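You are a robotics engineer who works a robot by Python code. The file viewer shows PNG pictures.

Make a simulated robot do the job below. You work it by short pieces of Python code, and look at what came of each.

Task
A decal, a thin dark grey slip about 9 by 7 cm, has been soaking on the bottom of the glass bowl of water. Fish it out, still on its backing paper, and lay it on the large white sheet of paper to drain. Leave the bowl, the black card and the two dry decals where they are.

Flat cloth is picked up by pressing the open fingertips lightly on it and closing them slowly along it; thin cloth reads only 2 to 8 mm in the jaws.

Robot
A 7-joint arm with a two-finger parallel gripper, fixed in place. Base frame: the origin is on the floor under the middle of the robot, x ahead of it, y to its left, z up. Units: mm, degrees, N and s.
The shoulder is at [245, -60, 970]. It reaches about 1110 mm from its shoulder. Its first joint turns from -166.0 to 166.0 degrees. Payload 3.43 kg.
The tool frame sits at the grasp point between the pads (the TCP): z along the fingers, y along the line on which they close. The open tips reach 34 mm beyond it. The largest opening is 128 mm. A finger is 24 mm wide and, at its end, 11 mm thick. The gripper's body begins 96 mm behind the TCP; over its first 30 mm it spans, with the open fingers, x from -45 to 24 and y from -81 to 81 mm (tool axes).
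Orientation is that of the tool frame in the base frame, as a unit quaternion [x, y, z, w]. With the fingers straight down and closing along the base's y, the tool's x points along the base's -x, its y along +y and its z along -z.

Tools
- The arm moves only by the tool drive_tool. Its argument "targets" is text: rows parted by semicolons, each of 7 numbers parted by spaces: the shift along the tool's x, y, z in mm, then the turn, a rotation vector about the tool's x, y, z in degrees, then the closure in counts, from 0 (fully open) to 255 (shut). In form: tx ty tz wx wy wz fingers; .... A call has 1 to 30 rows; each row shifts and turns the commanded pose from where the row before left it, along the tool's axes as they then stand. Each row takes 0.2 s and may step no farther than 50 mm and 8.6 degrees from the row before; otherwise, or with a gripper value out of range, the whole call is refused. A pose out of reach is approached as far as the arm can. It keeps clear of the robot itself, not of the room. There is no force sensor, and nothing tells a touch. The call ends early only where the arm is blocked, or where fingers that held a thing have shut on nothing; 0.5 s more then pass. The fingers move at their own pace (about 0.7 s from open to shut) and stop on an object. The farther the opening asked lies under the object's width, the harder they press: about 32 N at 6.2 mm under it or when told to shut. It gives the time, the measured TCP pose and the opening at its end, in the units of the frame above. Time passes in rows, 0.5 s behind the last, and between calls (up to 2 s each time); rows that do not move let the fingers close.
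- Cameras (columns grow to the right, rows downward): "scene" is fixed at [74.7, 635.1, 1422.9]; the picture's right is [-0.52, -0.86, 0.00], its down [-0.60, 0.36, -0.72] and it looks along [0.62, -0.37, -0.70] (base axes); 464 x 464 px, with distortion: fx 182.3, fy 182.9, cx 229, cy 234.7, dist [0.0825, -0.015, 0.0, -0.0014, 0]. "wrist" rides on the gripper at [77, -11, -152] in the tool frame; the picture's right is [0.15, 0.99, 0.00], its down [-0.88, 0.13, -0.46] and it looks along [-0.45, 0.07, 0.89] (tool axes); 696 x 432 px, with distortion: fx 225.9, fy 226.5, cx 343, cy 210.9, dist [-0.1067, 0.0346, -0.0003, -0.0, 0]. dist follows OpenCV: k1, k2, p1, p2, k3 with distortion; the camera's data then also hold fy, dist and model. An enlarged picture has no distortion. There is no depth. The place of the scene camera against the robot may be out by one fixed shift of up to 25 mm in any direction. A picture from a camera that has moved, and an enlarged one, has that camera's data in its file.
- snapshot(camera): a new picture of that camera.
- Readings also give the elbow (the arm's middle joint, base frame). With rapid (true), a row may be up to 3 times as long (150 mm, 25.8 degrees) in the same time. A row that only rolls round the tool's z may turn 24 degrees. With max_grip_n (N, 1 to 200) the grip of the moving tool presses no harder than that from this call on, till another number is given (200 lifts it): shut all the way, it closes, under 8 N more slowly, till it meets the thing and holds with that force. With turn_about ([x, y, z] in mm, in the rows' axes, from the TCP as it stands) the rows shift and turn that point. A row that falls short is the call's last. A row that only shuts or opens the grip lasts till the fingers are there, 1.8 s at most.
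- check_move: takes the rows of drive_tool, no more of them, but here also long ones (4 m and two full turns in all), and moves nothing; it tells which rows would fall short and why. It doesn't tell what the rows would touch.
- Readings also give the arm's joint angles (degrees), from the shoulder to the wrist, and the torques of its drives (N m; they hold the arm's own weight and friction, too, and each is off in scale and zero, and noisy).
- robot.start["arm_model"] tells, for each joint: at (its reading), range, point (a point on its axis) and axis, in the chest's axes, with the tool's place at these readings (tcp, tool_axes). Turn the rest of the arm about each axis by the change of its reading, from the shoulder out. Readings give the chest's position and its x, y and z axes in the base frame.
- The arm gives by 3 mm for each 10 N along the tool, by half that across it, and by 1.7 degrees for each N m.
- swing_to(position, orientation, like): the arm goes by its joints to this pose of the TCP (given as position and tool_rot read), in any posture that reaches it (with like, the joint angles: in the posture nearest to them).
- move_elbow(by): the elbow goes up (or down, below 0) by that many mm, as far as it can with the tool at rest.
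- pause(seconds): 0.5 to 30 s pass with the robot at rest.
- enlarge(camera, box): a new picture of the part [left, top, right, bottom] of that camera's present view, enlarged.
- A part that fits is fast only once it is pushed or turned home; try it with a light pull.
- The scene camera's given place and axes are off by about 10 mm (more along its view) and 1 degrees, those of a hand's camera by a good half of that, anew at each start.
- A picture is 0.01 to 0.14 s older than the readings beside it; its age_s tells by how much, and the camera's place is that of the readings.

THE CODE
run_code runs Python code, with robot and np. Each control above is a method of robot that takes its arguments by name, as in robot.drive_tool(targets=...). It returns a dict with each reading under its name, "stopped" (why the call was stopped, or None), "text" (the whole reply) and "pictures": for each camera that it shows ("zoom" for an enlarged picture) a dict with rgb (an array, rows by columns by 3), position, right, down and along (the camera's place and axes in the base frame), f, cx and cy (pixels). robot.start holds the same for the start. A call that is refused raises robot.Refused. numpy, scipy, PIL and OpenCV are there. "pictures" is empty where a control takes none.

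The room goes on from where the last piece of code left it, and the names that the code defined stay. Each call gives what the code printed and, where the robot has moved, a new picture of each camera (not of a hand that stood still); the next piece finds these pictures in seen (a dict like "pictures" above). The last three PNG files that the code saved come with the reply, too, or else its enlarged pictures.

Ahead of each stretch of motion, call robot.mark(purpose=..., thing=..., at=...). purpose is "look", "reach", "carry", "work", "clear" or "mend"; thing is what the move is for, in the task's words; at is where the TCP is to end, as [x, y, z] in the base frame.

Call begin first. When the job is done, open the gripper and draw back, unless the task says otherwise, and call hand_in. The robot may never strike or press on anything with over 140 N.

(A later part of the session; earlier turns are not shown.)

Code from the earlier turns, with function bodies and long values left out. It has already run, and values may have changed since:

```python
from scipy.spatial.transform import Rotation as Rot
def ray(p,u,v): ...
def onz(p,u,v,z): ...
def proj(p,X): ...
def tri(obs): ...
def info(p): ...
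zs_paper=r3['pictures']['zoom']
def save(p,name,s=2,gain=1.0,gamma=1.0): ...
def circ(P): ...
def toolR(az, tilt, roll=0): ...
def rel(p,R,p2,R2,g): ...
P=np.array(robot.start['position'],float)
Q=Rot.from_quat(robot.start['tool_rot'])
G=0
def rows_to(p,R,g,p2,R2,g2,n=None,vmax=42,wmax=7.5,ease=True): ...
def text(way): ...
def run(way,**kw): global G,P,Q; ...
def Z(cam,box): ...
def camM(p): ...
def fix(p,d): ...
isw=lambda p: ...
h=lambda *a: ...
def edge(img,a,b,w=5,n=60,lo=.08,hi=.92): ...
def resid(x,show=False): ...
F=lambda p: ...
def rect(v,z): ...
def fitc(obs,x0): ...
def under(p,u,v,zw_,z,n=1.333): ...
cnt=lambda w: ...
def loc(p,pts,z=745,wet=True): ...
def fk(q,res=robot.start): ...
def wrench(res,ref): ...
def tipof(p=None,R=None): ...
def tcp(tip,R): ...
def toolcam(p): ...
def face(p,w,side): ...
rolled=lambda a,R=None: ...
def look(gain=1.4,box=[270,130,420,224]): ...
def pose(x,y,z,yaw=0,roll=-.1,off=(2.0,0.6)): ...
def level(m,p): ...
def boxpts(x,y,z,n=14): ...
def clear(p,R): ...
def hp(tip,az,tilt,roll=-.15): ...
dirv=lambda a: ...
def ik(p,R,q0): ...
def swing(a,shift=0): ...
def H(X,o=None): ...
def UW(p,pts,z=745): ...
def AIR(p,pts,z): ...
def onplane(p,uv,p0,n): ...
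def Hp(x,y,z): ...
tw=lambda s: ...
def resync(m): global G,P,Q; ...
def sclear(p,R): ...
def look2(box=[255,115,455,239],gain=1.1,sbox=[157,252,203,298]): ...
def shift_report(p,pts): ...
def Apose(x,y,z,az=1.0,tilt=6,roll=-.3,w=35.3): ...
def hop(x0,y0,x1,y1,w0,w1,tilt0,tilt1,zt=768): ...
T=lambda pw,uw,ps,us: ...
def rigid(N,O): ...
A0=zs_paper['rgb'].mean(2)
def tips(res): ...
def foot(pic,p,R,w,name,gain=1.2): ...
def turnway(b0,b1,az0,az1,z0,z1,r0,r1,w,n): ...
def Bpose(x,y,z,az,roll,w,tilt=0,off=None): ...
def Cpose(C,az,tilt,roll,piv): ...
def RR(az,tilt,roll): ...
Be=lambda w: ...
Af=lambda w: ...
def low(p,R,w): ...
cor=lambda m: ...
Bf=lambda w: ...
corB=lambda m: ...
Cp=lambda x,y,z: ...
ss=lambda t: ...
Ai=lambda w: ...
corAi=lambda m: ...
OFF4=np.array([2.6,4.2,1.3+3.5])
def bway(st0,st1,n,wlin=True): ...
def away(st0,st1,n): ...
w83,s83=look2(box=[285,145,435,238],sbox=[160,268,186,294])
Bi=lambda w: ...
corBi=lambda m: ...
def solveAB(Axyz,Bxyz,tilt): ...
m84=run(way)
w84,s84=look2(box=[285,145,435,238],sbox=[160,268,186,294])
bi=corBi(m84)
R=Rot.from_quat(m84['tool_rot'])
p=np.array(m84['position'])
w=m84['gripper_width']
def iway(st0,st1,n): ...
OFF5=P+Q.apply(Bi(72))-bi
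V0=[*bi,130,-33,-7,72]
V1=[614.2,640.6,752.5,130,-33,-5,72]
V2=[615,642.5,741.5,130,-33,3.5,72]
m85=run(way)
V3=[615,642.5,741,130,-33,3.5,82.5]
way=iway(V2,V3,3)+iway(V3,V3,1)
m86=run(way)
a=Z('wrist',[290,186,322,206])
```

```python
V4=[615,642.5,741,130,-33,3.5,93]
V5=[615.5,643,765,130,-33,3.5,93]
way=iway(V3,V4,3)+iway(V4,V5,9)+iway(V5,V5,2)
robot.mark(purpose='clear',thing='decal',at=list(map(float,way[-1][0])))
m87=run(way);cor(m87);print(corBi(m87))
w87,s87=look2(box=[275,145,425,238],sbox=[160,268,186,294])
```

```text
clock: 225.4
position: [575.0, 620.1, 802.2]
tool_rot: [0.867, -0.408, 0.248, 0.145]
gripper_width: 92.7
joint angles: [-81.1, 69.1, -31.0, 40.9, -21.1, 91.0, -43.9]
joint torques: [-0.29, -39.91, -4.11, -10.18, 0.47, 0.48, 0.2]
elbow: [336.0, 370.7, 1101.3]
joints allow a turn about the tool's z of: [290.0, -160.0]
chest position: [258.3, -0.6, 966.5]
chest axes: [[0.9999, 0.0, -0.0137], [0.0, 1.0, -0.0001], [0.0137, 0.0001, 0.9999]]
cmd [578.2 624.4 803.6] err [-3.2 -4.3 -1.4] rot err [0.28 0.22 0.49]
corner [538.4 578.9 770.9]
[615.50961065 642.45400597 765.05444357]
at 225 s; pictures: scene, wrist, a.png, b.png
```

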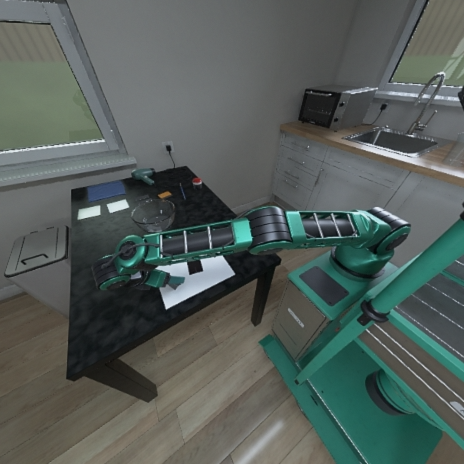

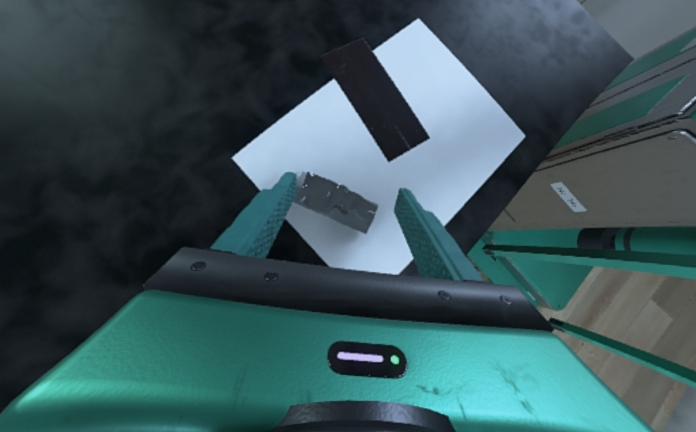

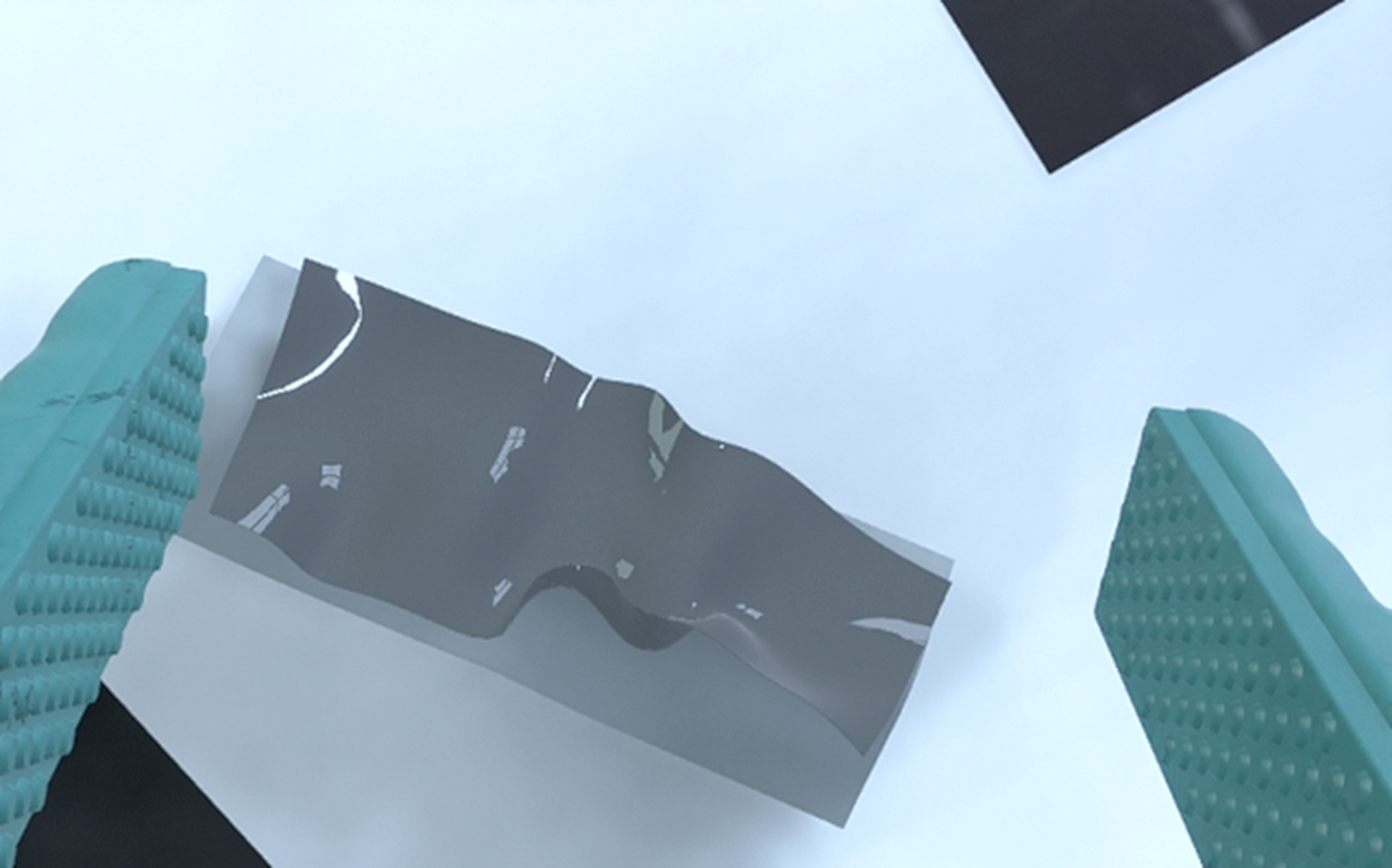

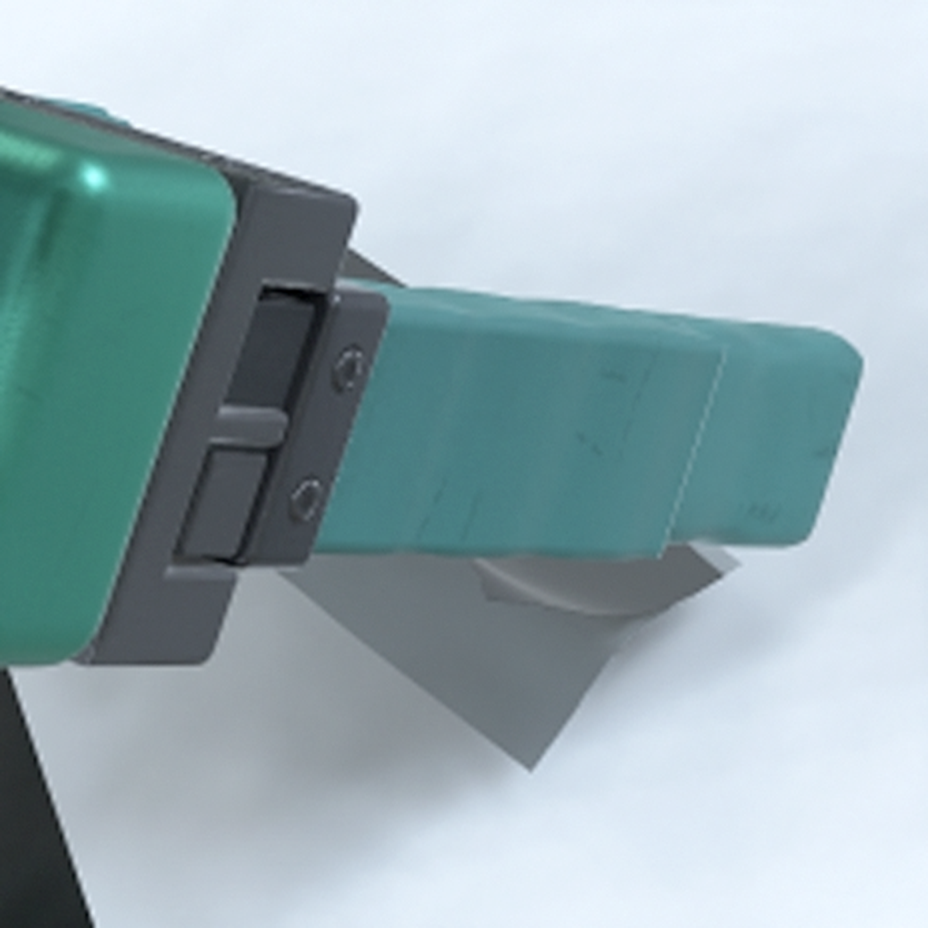

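```python
z87=Z('scene',[140,215,250,325]);save(z87,'a.png',2)
B=z87['rgb'].mean(2)
save(np.dstack([A0,B,B]),'c.png',2)
print(AIR(w87,[(1050,174)],740))
```

```text
[[578.8383889  538.84946648 740.        ]]
at 225 s; pictures: a.png, c.png
```

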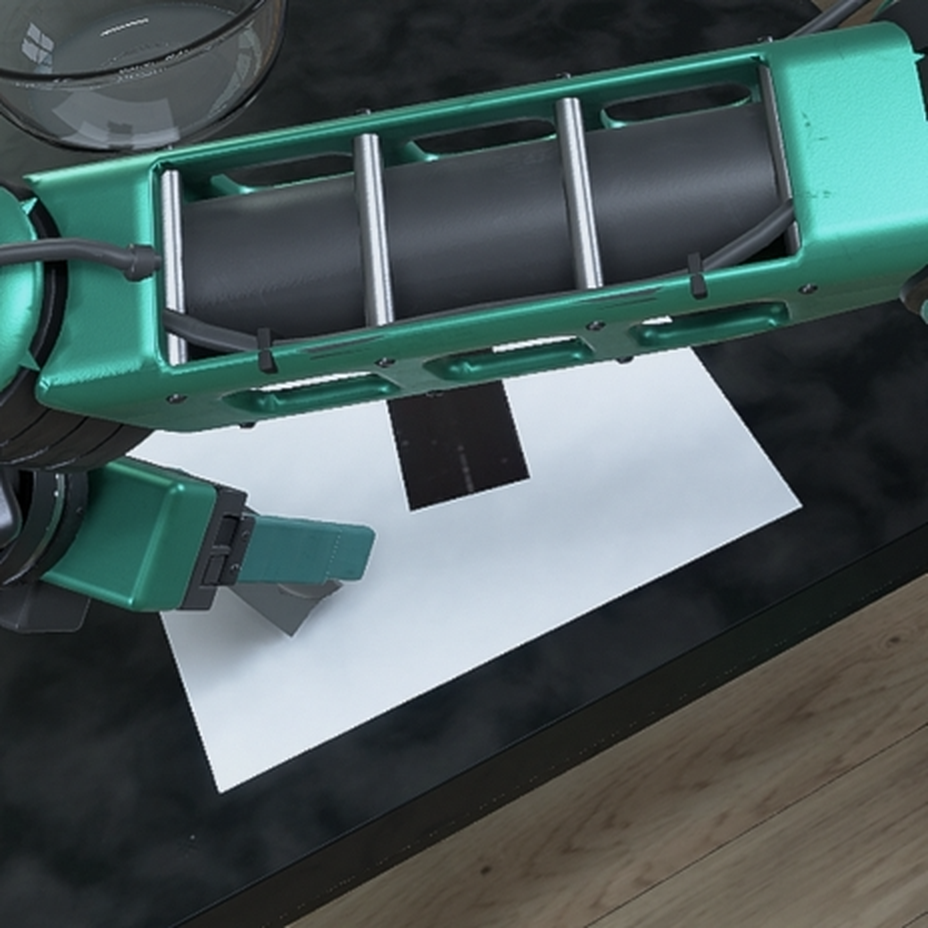

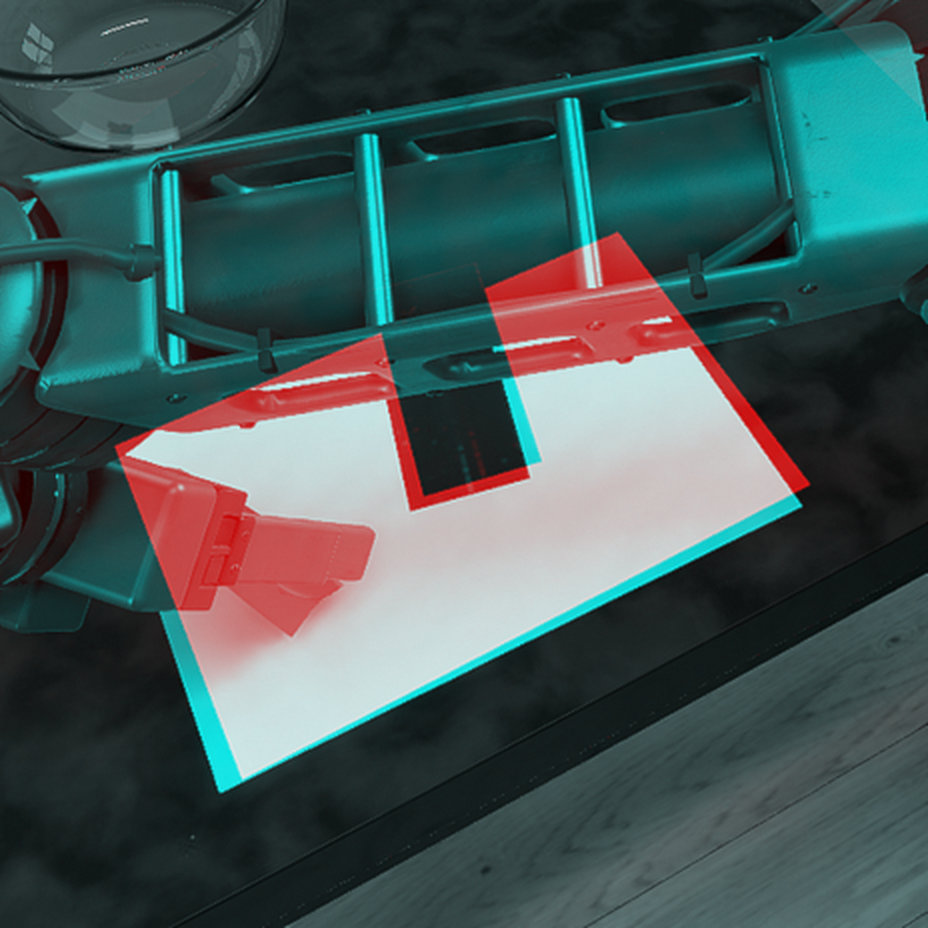

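```python
O=AIR(zs_paper,[(242,778),(810,482),(424,495),(541,462)],738)[:,:2]
N=AIR(z87,[(219,793),(803,506),(411,510),(530,478)],738)[:,:2]
print((N-O).round(1));R_,t_=rigid(N,O);c=np.array([553,553.]);d=R_@c+t_-c;print(d,np.degrees(np.arctan2(R_[1,0],R_[0,0])))
a1=P+Q.apply(Af(93))-OFF4
W0=[*a1,130,-33,3.5,93]
W1=[551,556,768,108,-20,-10,93]
W2=[553,553,741.5,108,-20,-10,93]
W3=[553+d[0],553+d[1],741.5,108,-20,-10,93]
W4=[553+d[0],553+d[1],775,108,-20,-10,93]
way=away(W0,W1,8)+away(W1,W2,7)+away(W2,W3,8)+away(W3,W3,1)+away(W3,W4,5)
print([[float(v) for v in low(p,R,93)] for p,R,g in way])
ck=robot.check_move(targets=text(way))['text'];print(ck)
if 'every row is in reach' in ck:
    robot.mark(purpose='mend',thing='large white sheet of paper',at=list(map(float,way[-1][0])))
    m88=run(way);cor(m88)
    z88=Z('scene',[140,215,250,325]);save(z88,'a.png',2)
    B=z88['rgb'].mean(2)
    save(np.dstack([A0,B,B]),'c.png',2)
```

```text
[[ -1.4  10.7]
 [-10.4  10.8]
 [ -5.    9.1]
 [ -6.1   9.1]]
[ 4.64959622 -9.30810619] 1.6014165966296985
[[772.3, 767.5], [772.1, 769.7], [771.6, 772.9], [771.0, 776.5], [770.4, 780.1], [769.8, 783.3], [769.4, 785.5], [769.3, 786.4], [767.8, 784.9], [764.0, 781.1], [758.9, 776.0], [753.2, 770.3], [748.1, 765.2], [744.3, 761.4], [742.8, 759.9], [742.8, 759.9], [742.8, 759.9], [742.8, 759.9], [742.8, 759.9], [742.8, 759.9], [742.8, 759.9], [742.8, 759.9], [742.8, 759.9], [742.8, 759.9], [746.3, 763.4], [754.6, 771.7], [764.5, 781.6], [772.8, 789.9], [776.3, 793.4]]
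every row is in reach
clock: 232.2
position: [601.3, 562.8, 818.3]
tool_rot: [0.794, -0.576, 0.194, 0.027]
gripper_width: 92.7
joint angles: [-85.9, 54.2, -36.2, 71.2, -15.5, 65.9, -32.9]
joint torques: [-0.26, -35.81, -6.01, -9.27, 0.56, 0.2, 0.34]
elbow: [300.6, 325.0, 1209.4]
joints allow a turn about the tool's z of: [270.0, -180.0]
chest position: [258.3, -0.6, 966.5]
chest axes: [[0.9999, 0.0, -0.0137], [0.0, 1.0, -0.0001], [0.0137, 0.0001, 0.9999]]
cmd [603.6 565.7 820.1] err [-2.3 -2.9 -1.8] rot err [ 0.63 -0.07  0.04]
corner [558.5 545.1 774. ]
at 232 s; pictures: scene, wrist, a.png, c.png
```

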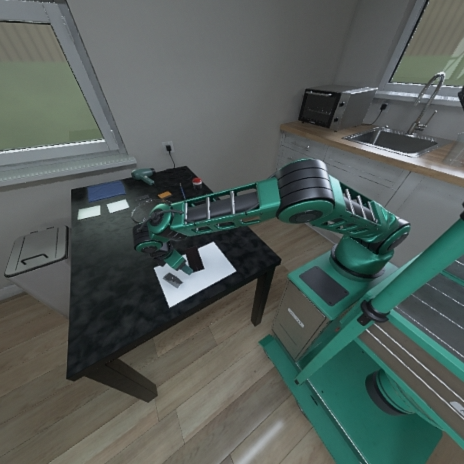

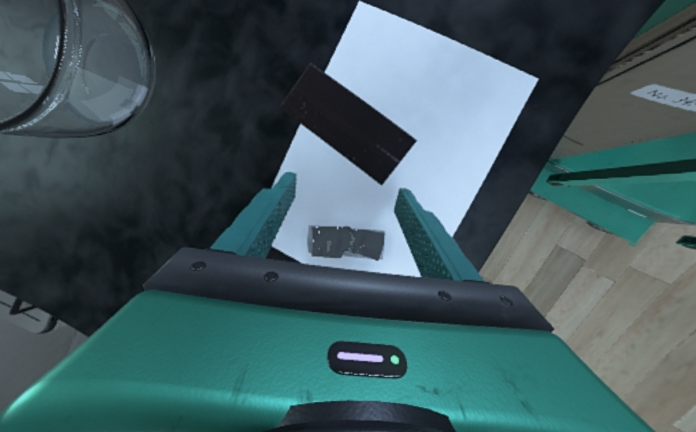

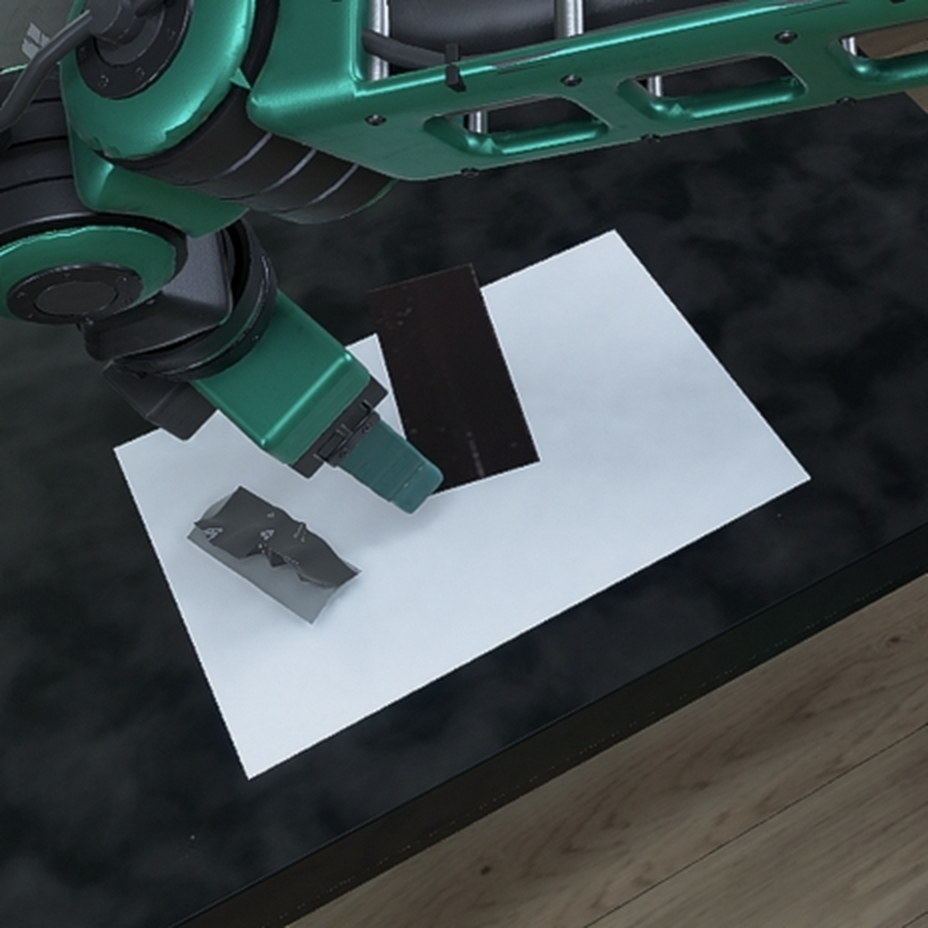

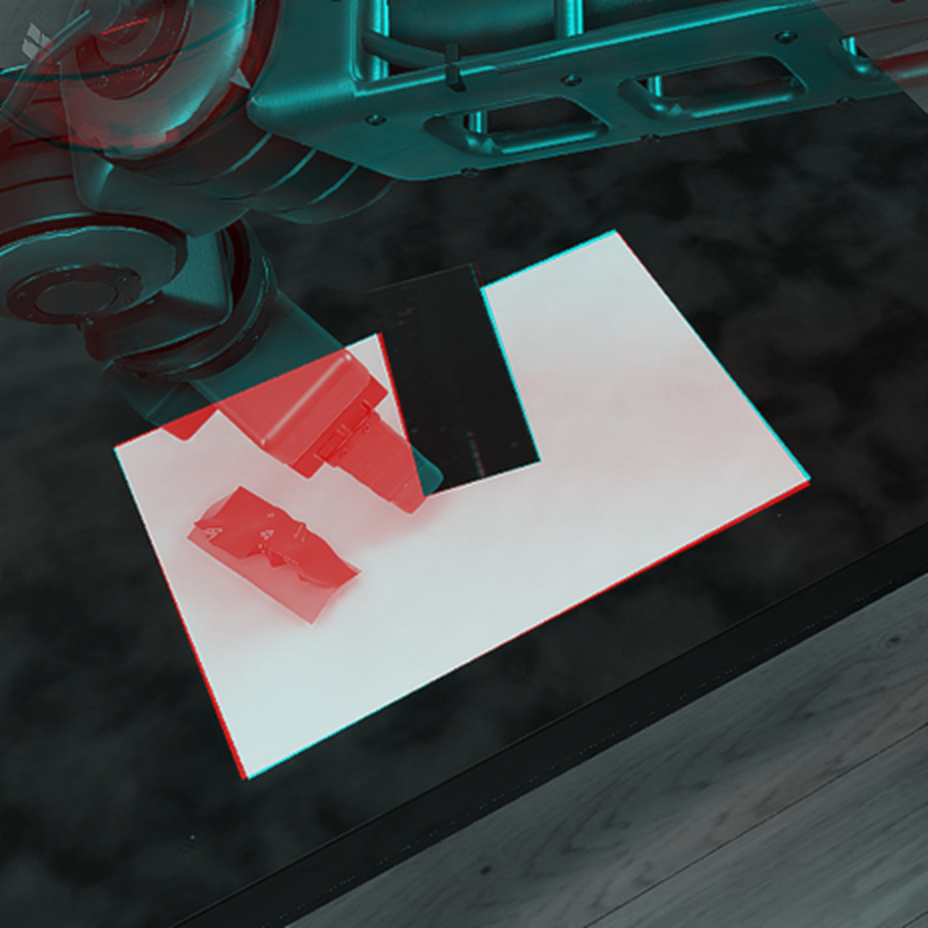

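```python
w89,s89=look2(box=[298,210,394,270],sbox=[160,269,184,293])
```

```text
at 232 s; pictures: a.png, b.png
```

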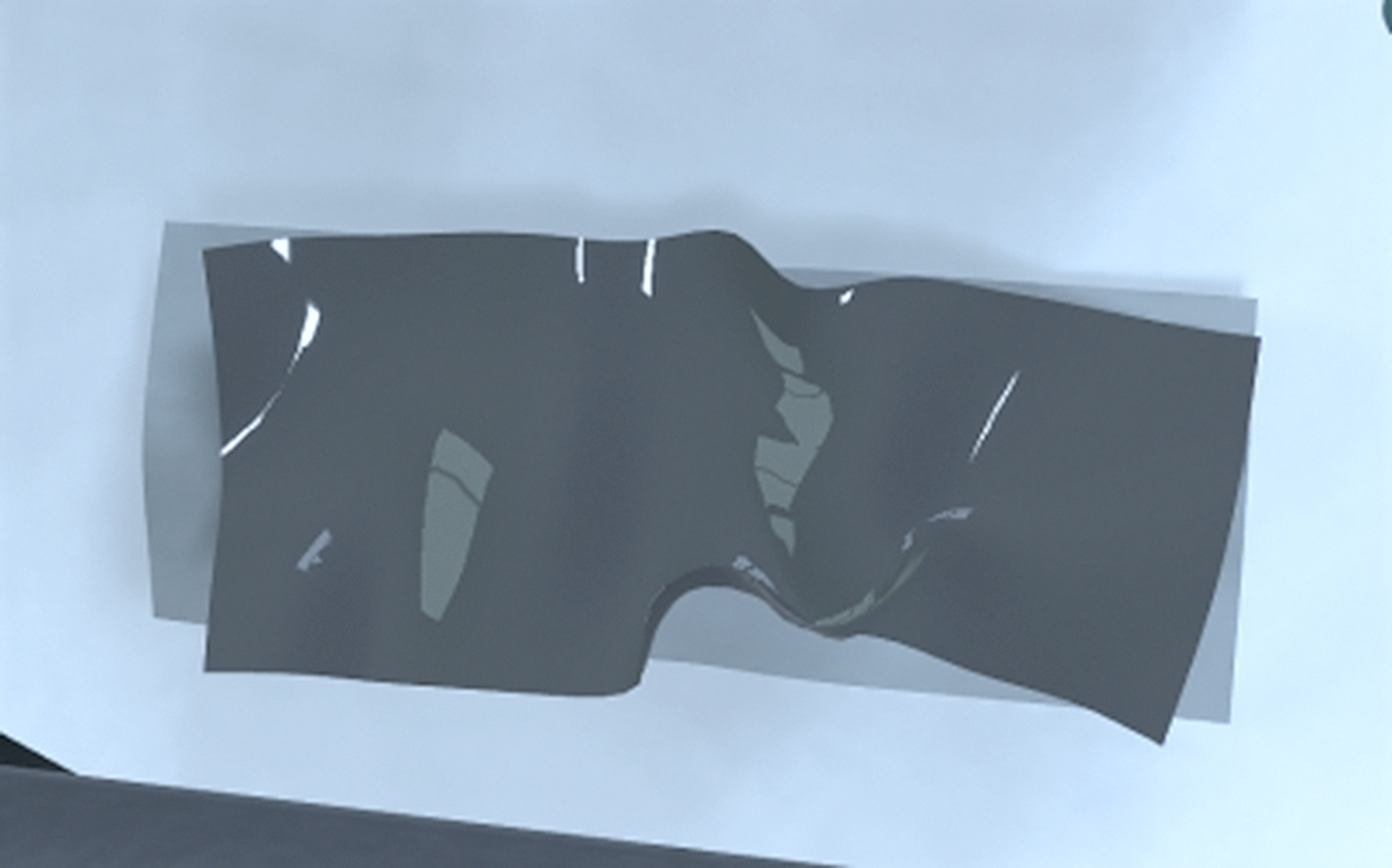

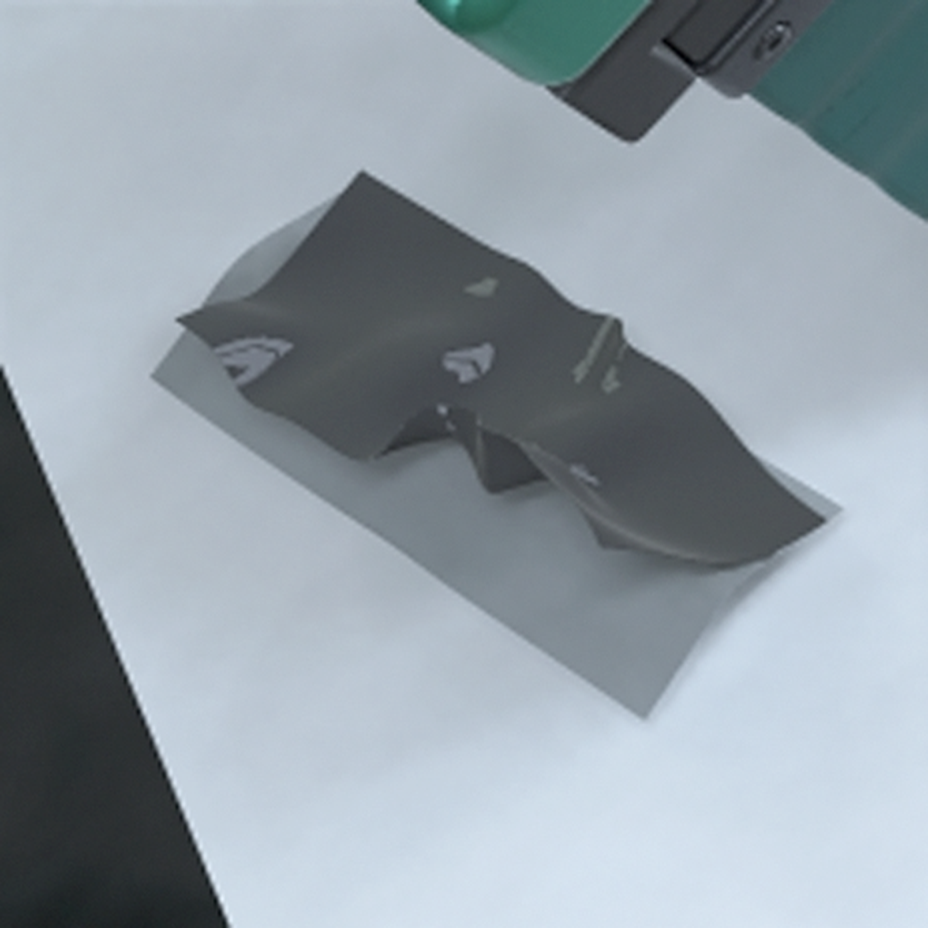

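```python
for n_,uw,us in [('NR',(1164,745),(600,547)),('NL',(1261,338),(827,520)),('FL',(203,250),(362,170)),('FR',(205,671),(174,320)),('bNR',(1230,723),(645,719)),('bNL',(1258,298),(845,509)),('bFR',(154,616),(150,376))]:
    X,e=T(w89,uw,s89,us); print(n_,X.round(1),np.round(e,1))
p2=np.array([575,470,980.]);R2=RR(90,0,0)
way=rows_to(P,Q,G,p2,R2,0,n=9)
ck=robot.check_move(targets=text(way))['text'];print(ck)
if 'every row is in reach' in ck:
    robot.mark(purpose='clear',thing='decal',at=list(map(float,p2)))
    m90=run(way)
    robot.pause(seconds=3)
    save(Z('scene',[65,160,255,325]),'a.png',2,1.2,.85)
    s90=Z('scene',[160,269,184,293]);save(s90,'b.png',2,1.1,.8)
    st=robot.start['pictures']['scene']['rgb'];now=robot.snapshot(camera='scene')['pictures']['scene']['rgb']
    save(np.hstack([st[160:325,65:255],now[160:325,65:255]]),'c.png',4,1.2,.85)
```

```text
NR [549.9 601.9 767.7] [1.5 1.5]
NL [554.9 576.3 745.5] [1.4 1.4]
FL [629.9 609.1 750.3] [1.4 1.4]
FR [613.8 635.9 758.1] [1.6 1.6]
bNR [542.  604.4 742.9] [1.4 1.4]
bNL [556.3 573.8 743.9] [1.3 1.3]
bFR [621.5 641.3 739.9] [1.6 1.6]
every row is in reach
clock: 234.5
position: [571.5, 464.4, 977.7]
tool_rot: [-0.707, 0.708, 0.0, 0.005]
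gripper_width: 127.5
joint angles: [-73.6, 25.6, -23.5, 90.3, -21.0, 63.3, -18.8]
joint torques: [0.2, -26.0, -1.49, -11.06, -0.08, -0.01, 0.33]
elbow: [327.6, 155.2, 1365.5]
joints allow a turn about the tool's z of: [250.0, -180.0]
chest position: [258.3, -0.6, 966.5]
chest axes: [[0.9999, 0.0, -0.0137], [0.0, 1.0, -0.0001], [0.0137, 0.0001, 0.9999]]
cmd [575. 470. 980.] err [-3.5 -5.6 -2.3] rot err [ 0.4  -0.4   0.08]
at 237 s; pictures: scene, wrist, a.png, b.png, c.png
```

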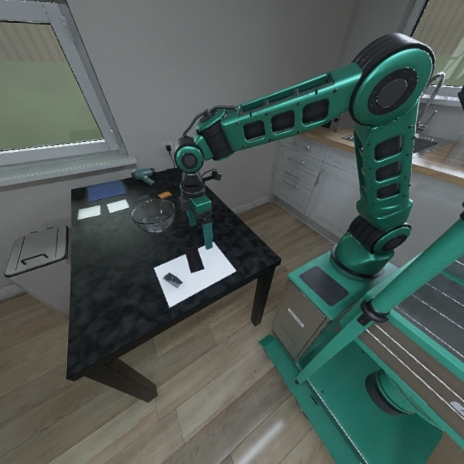

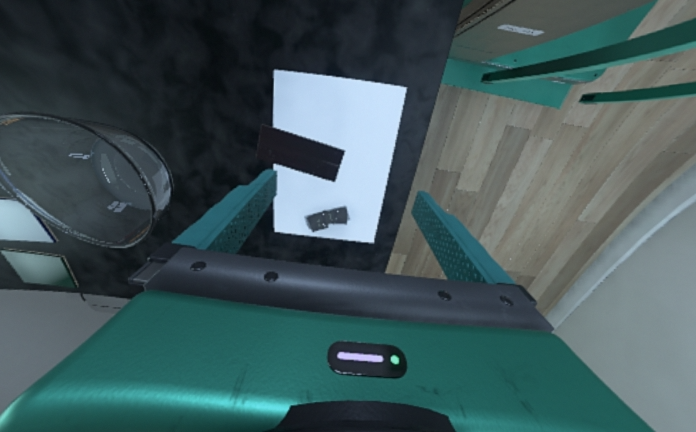

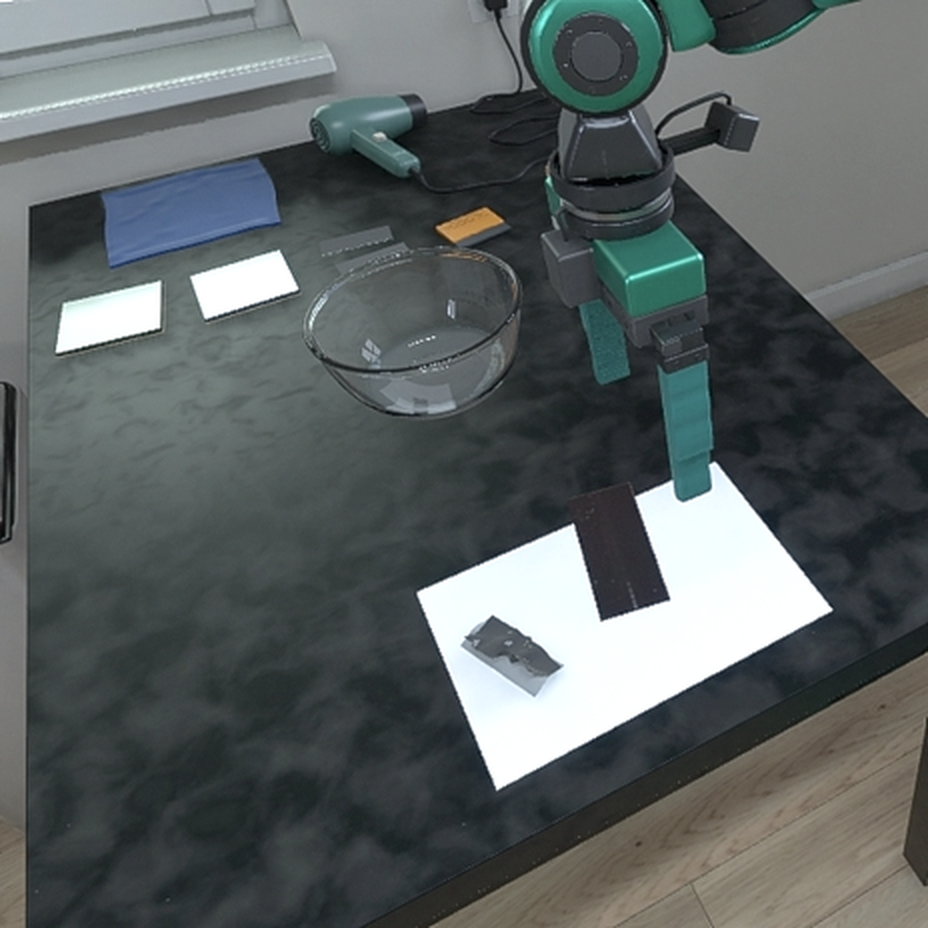

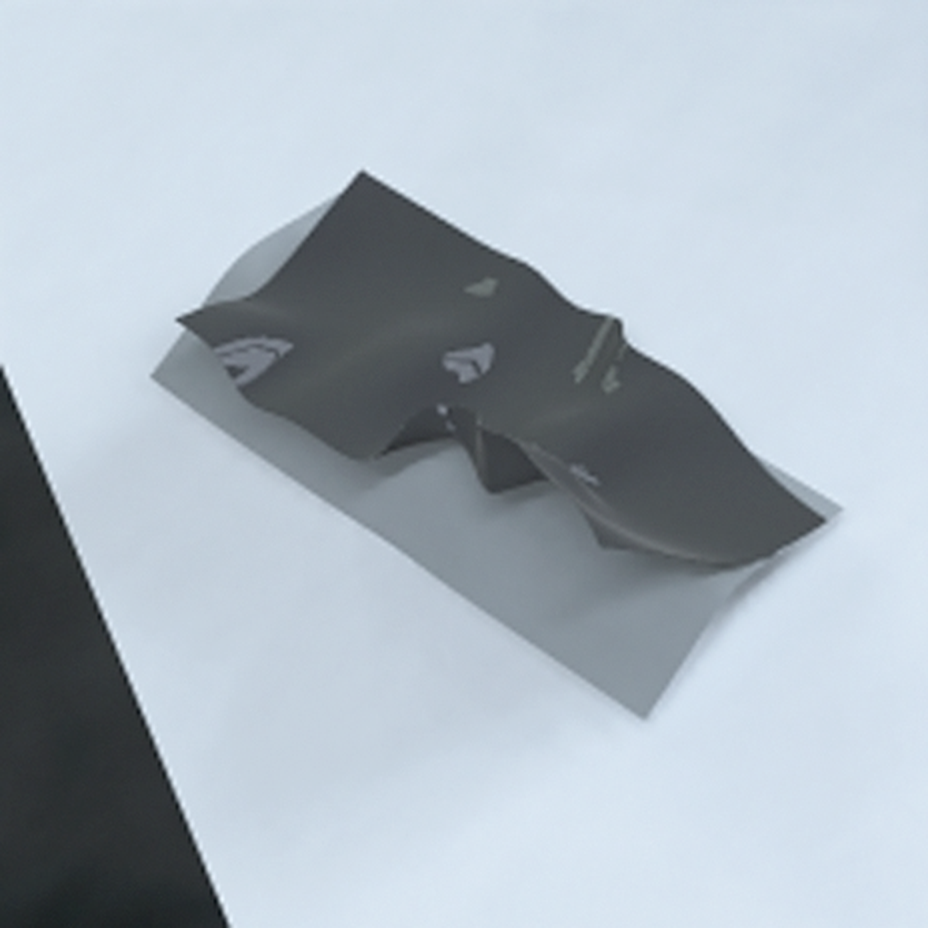

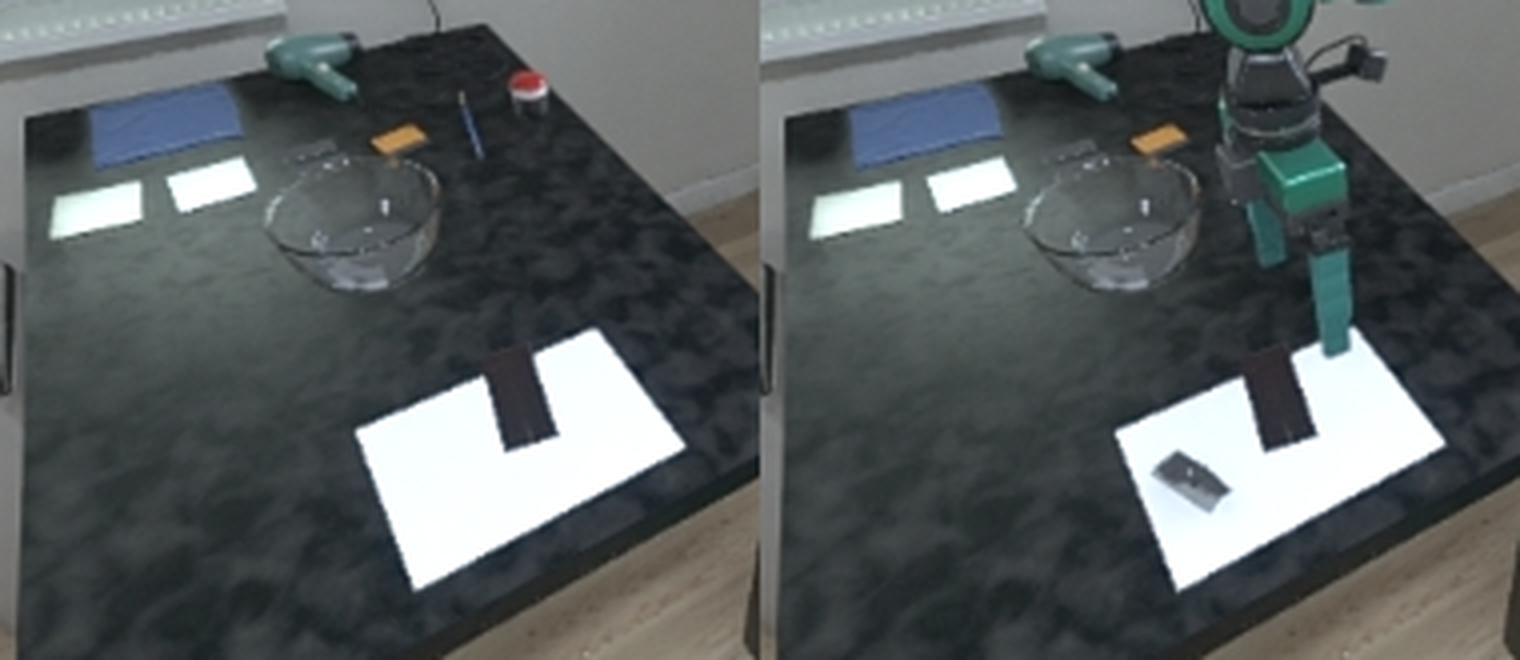

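Request:
hand_in()

```text
Handed in.
```

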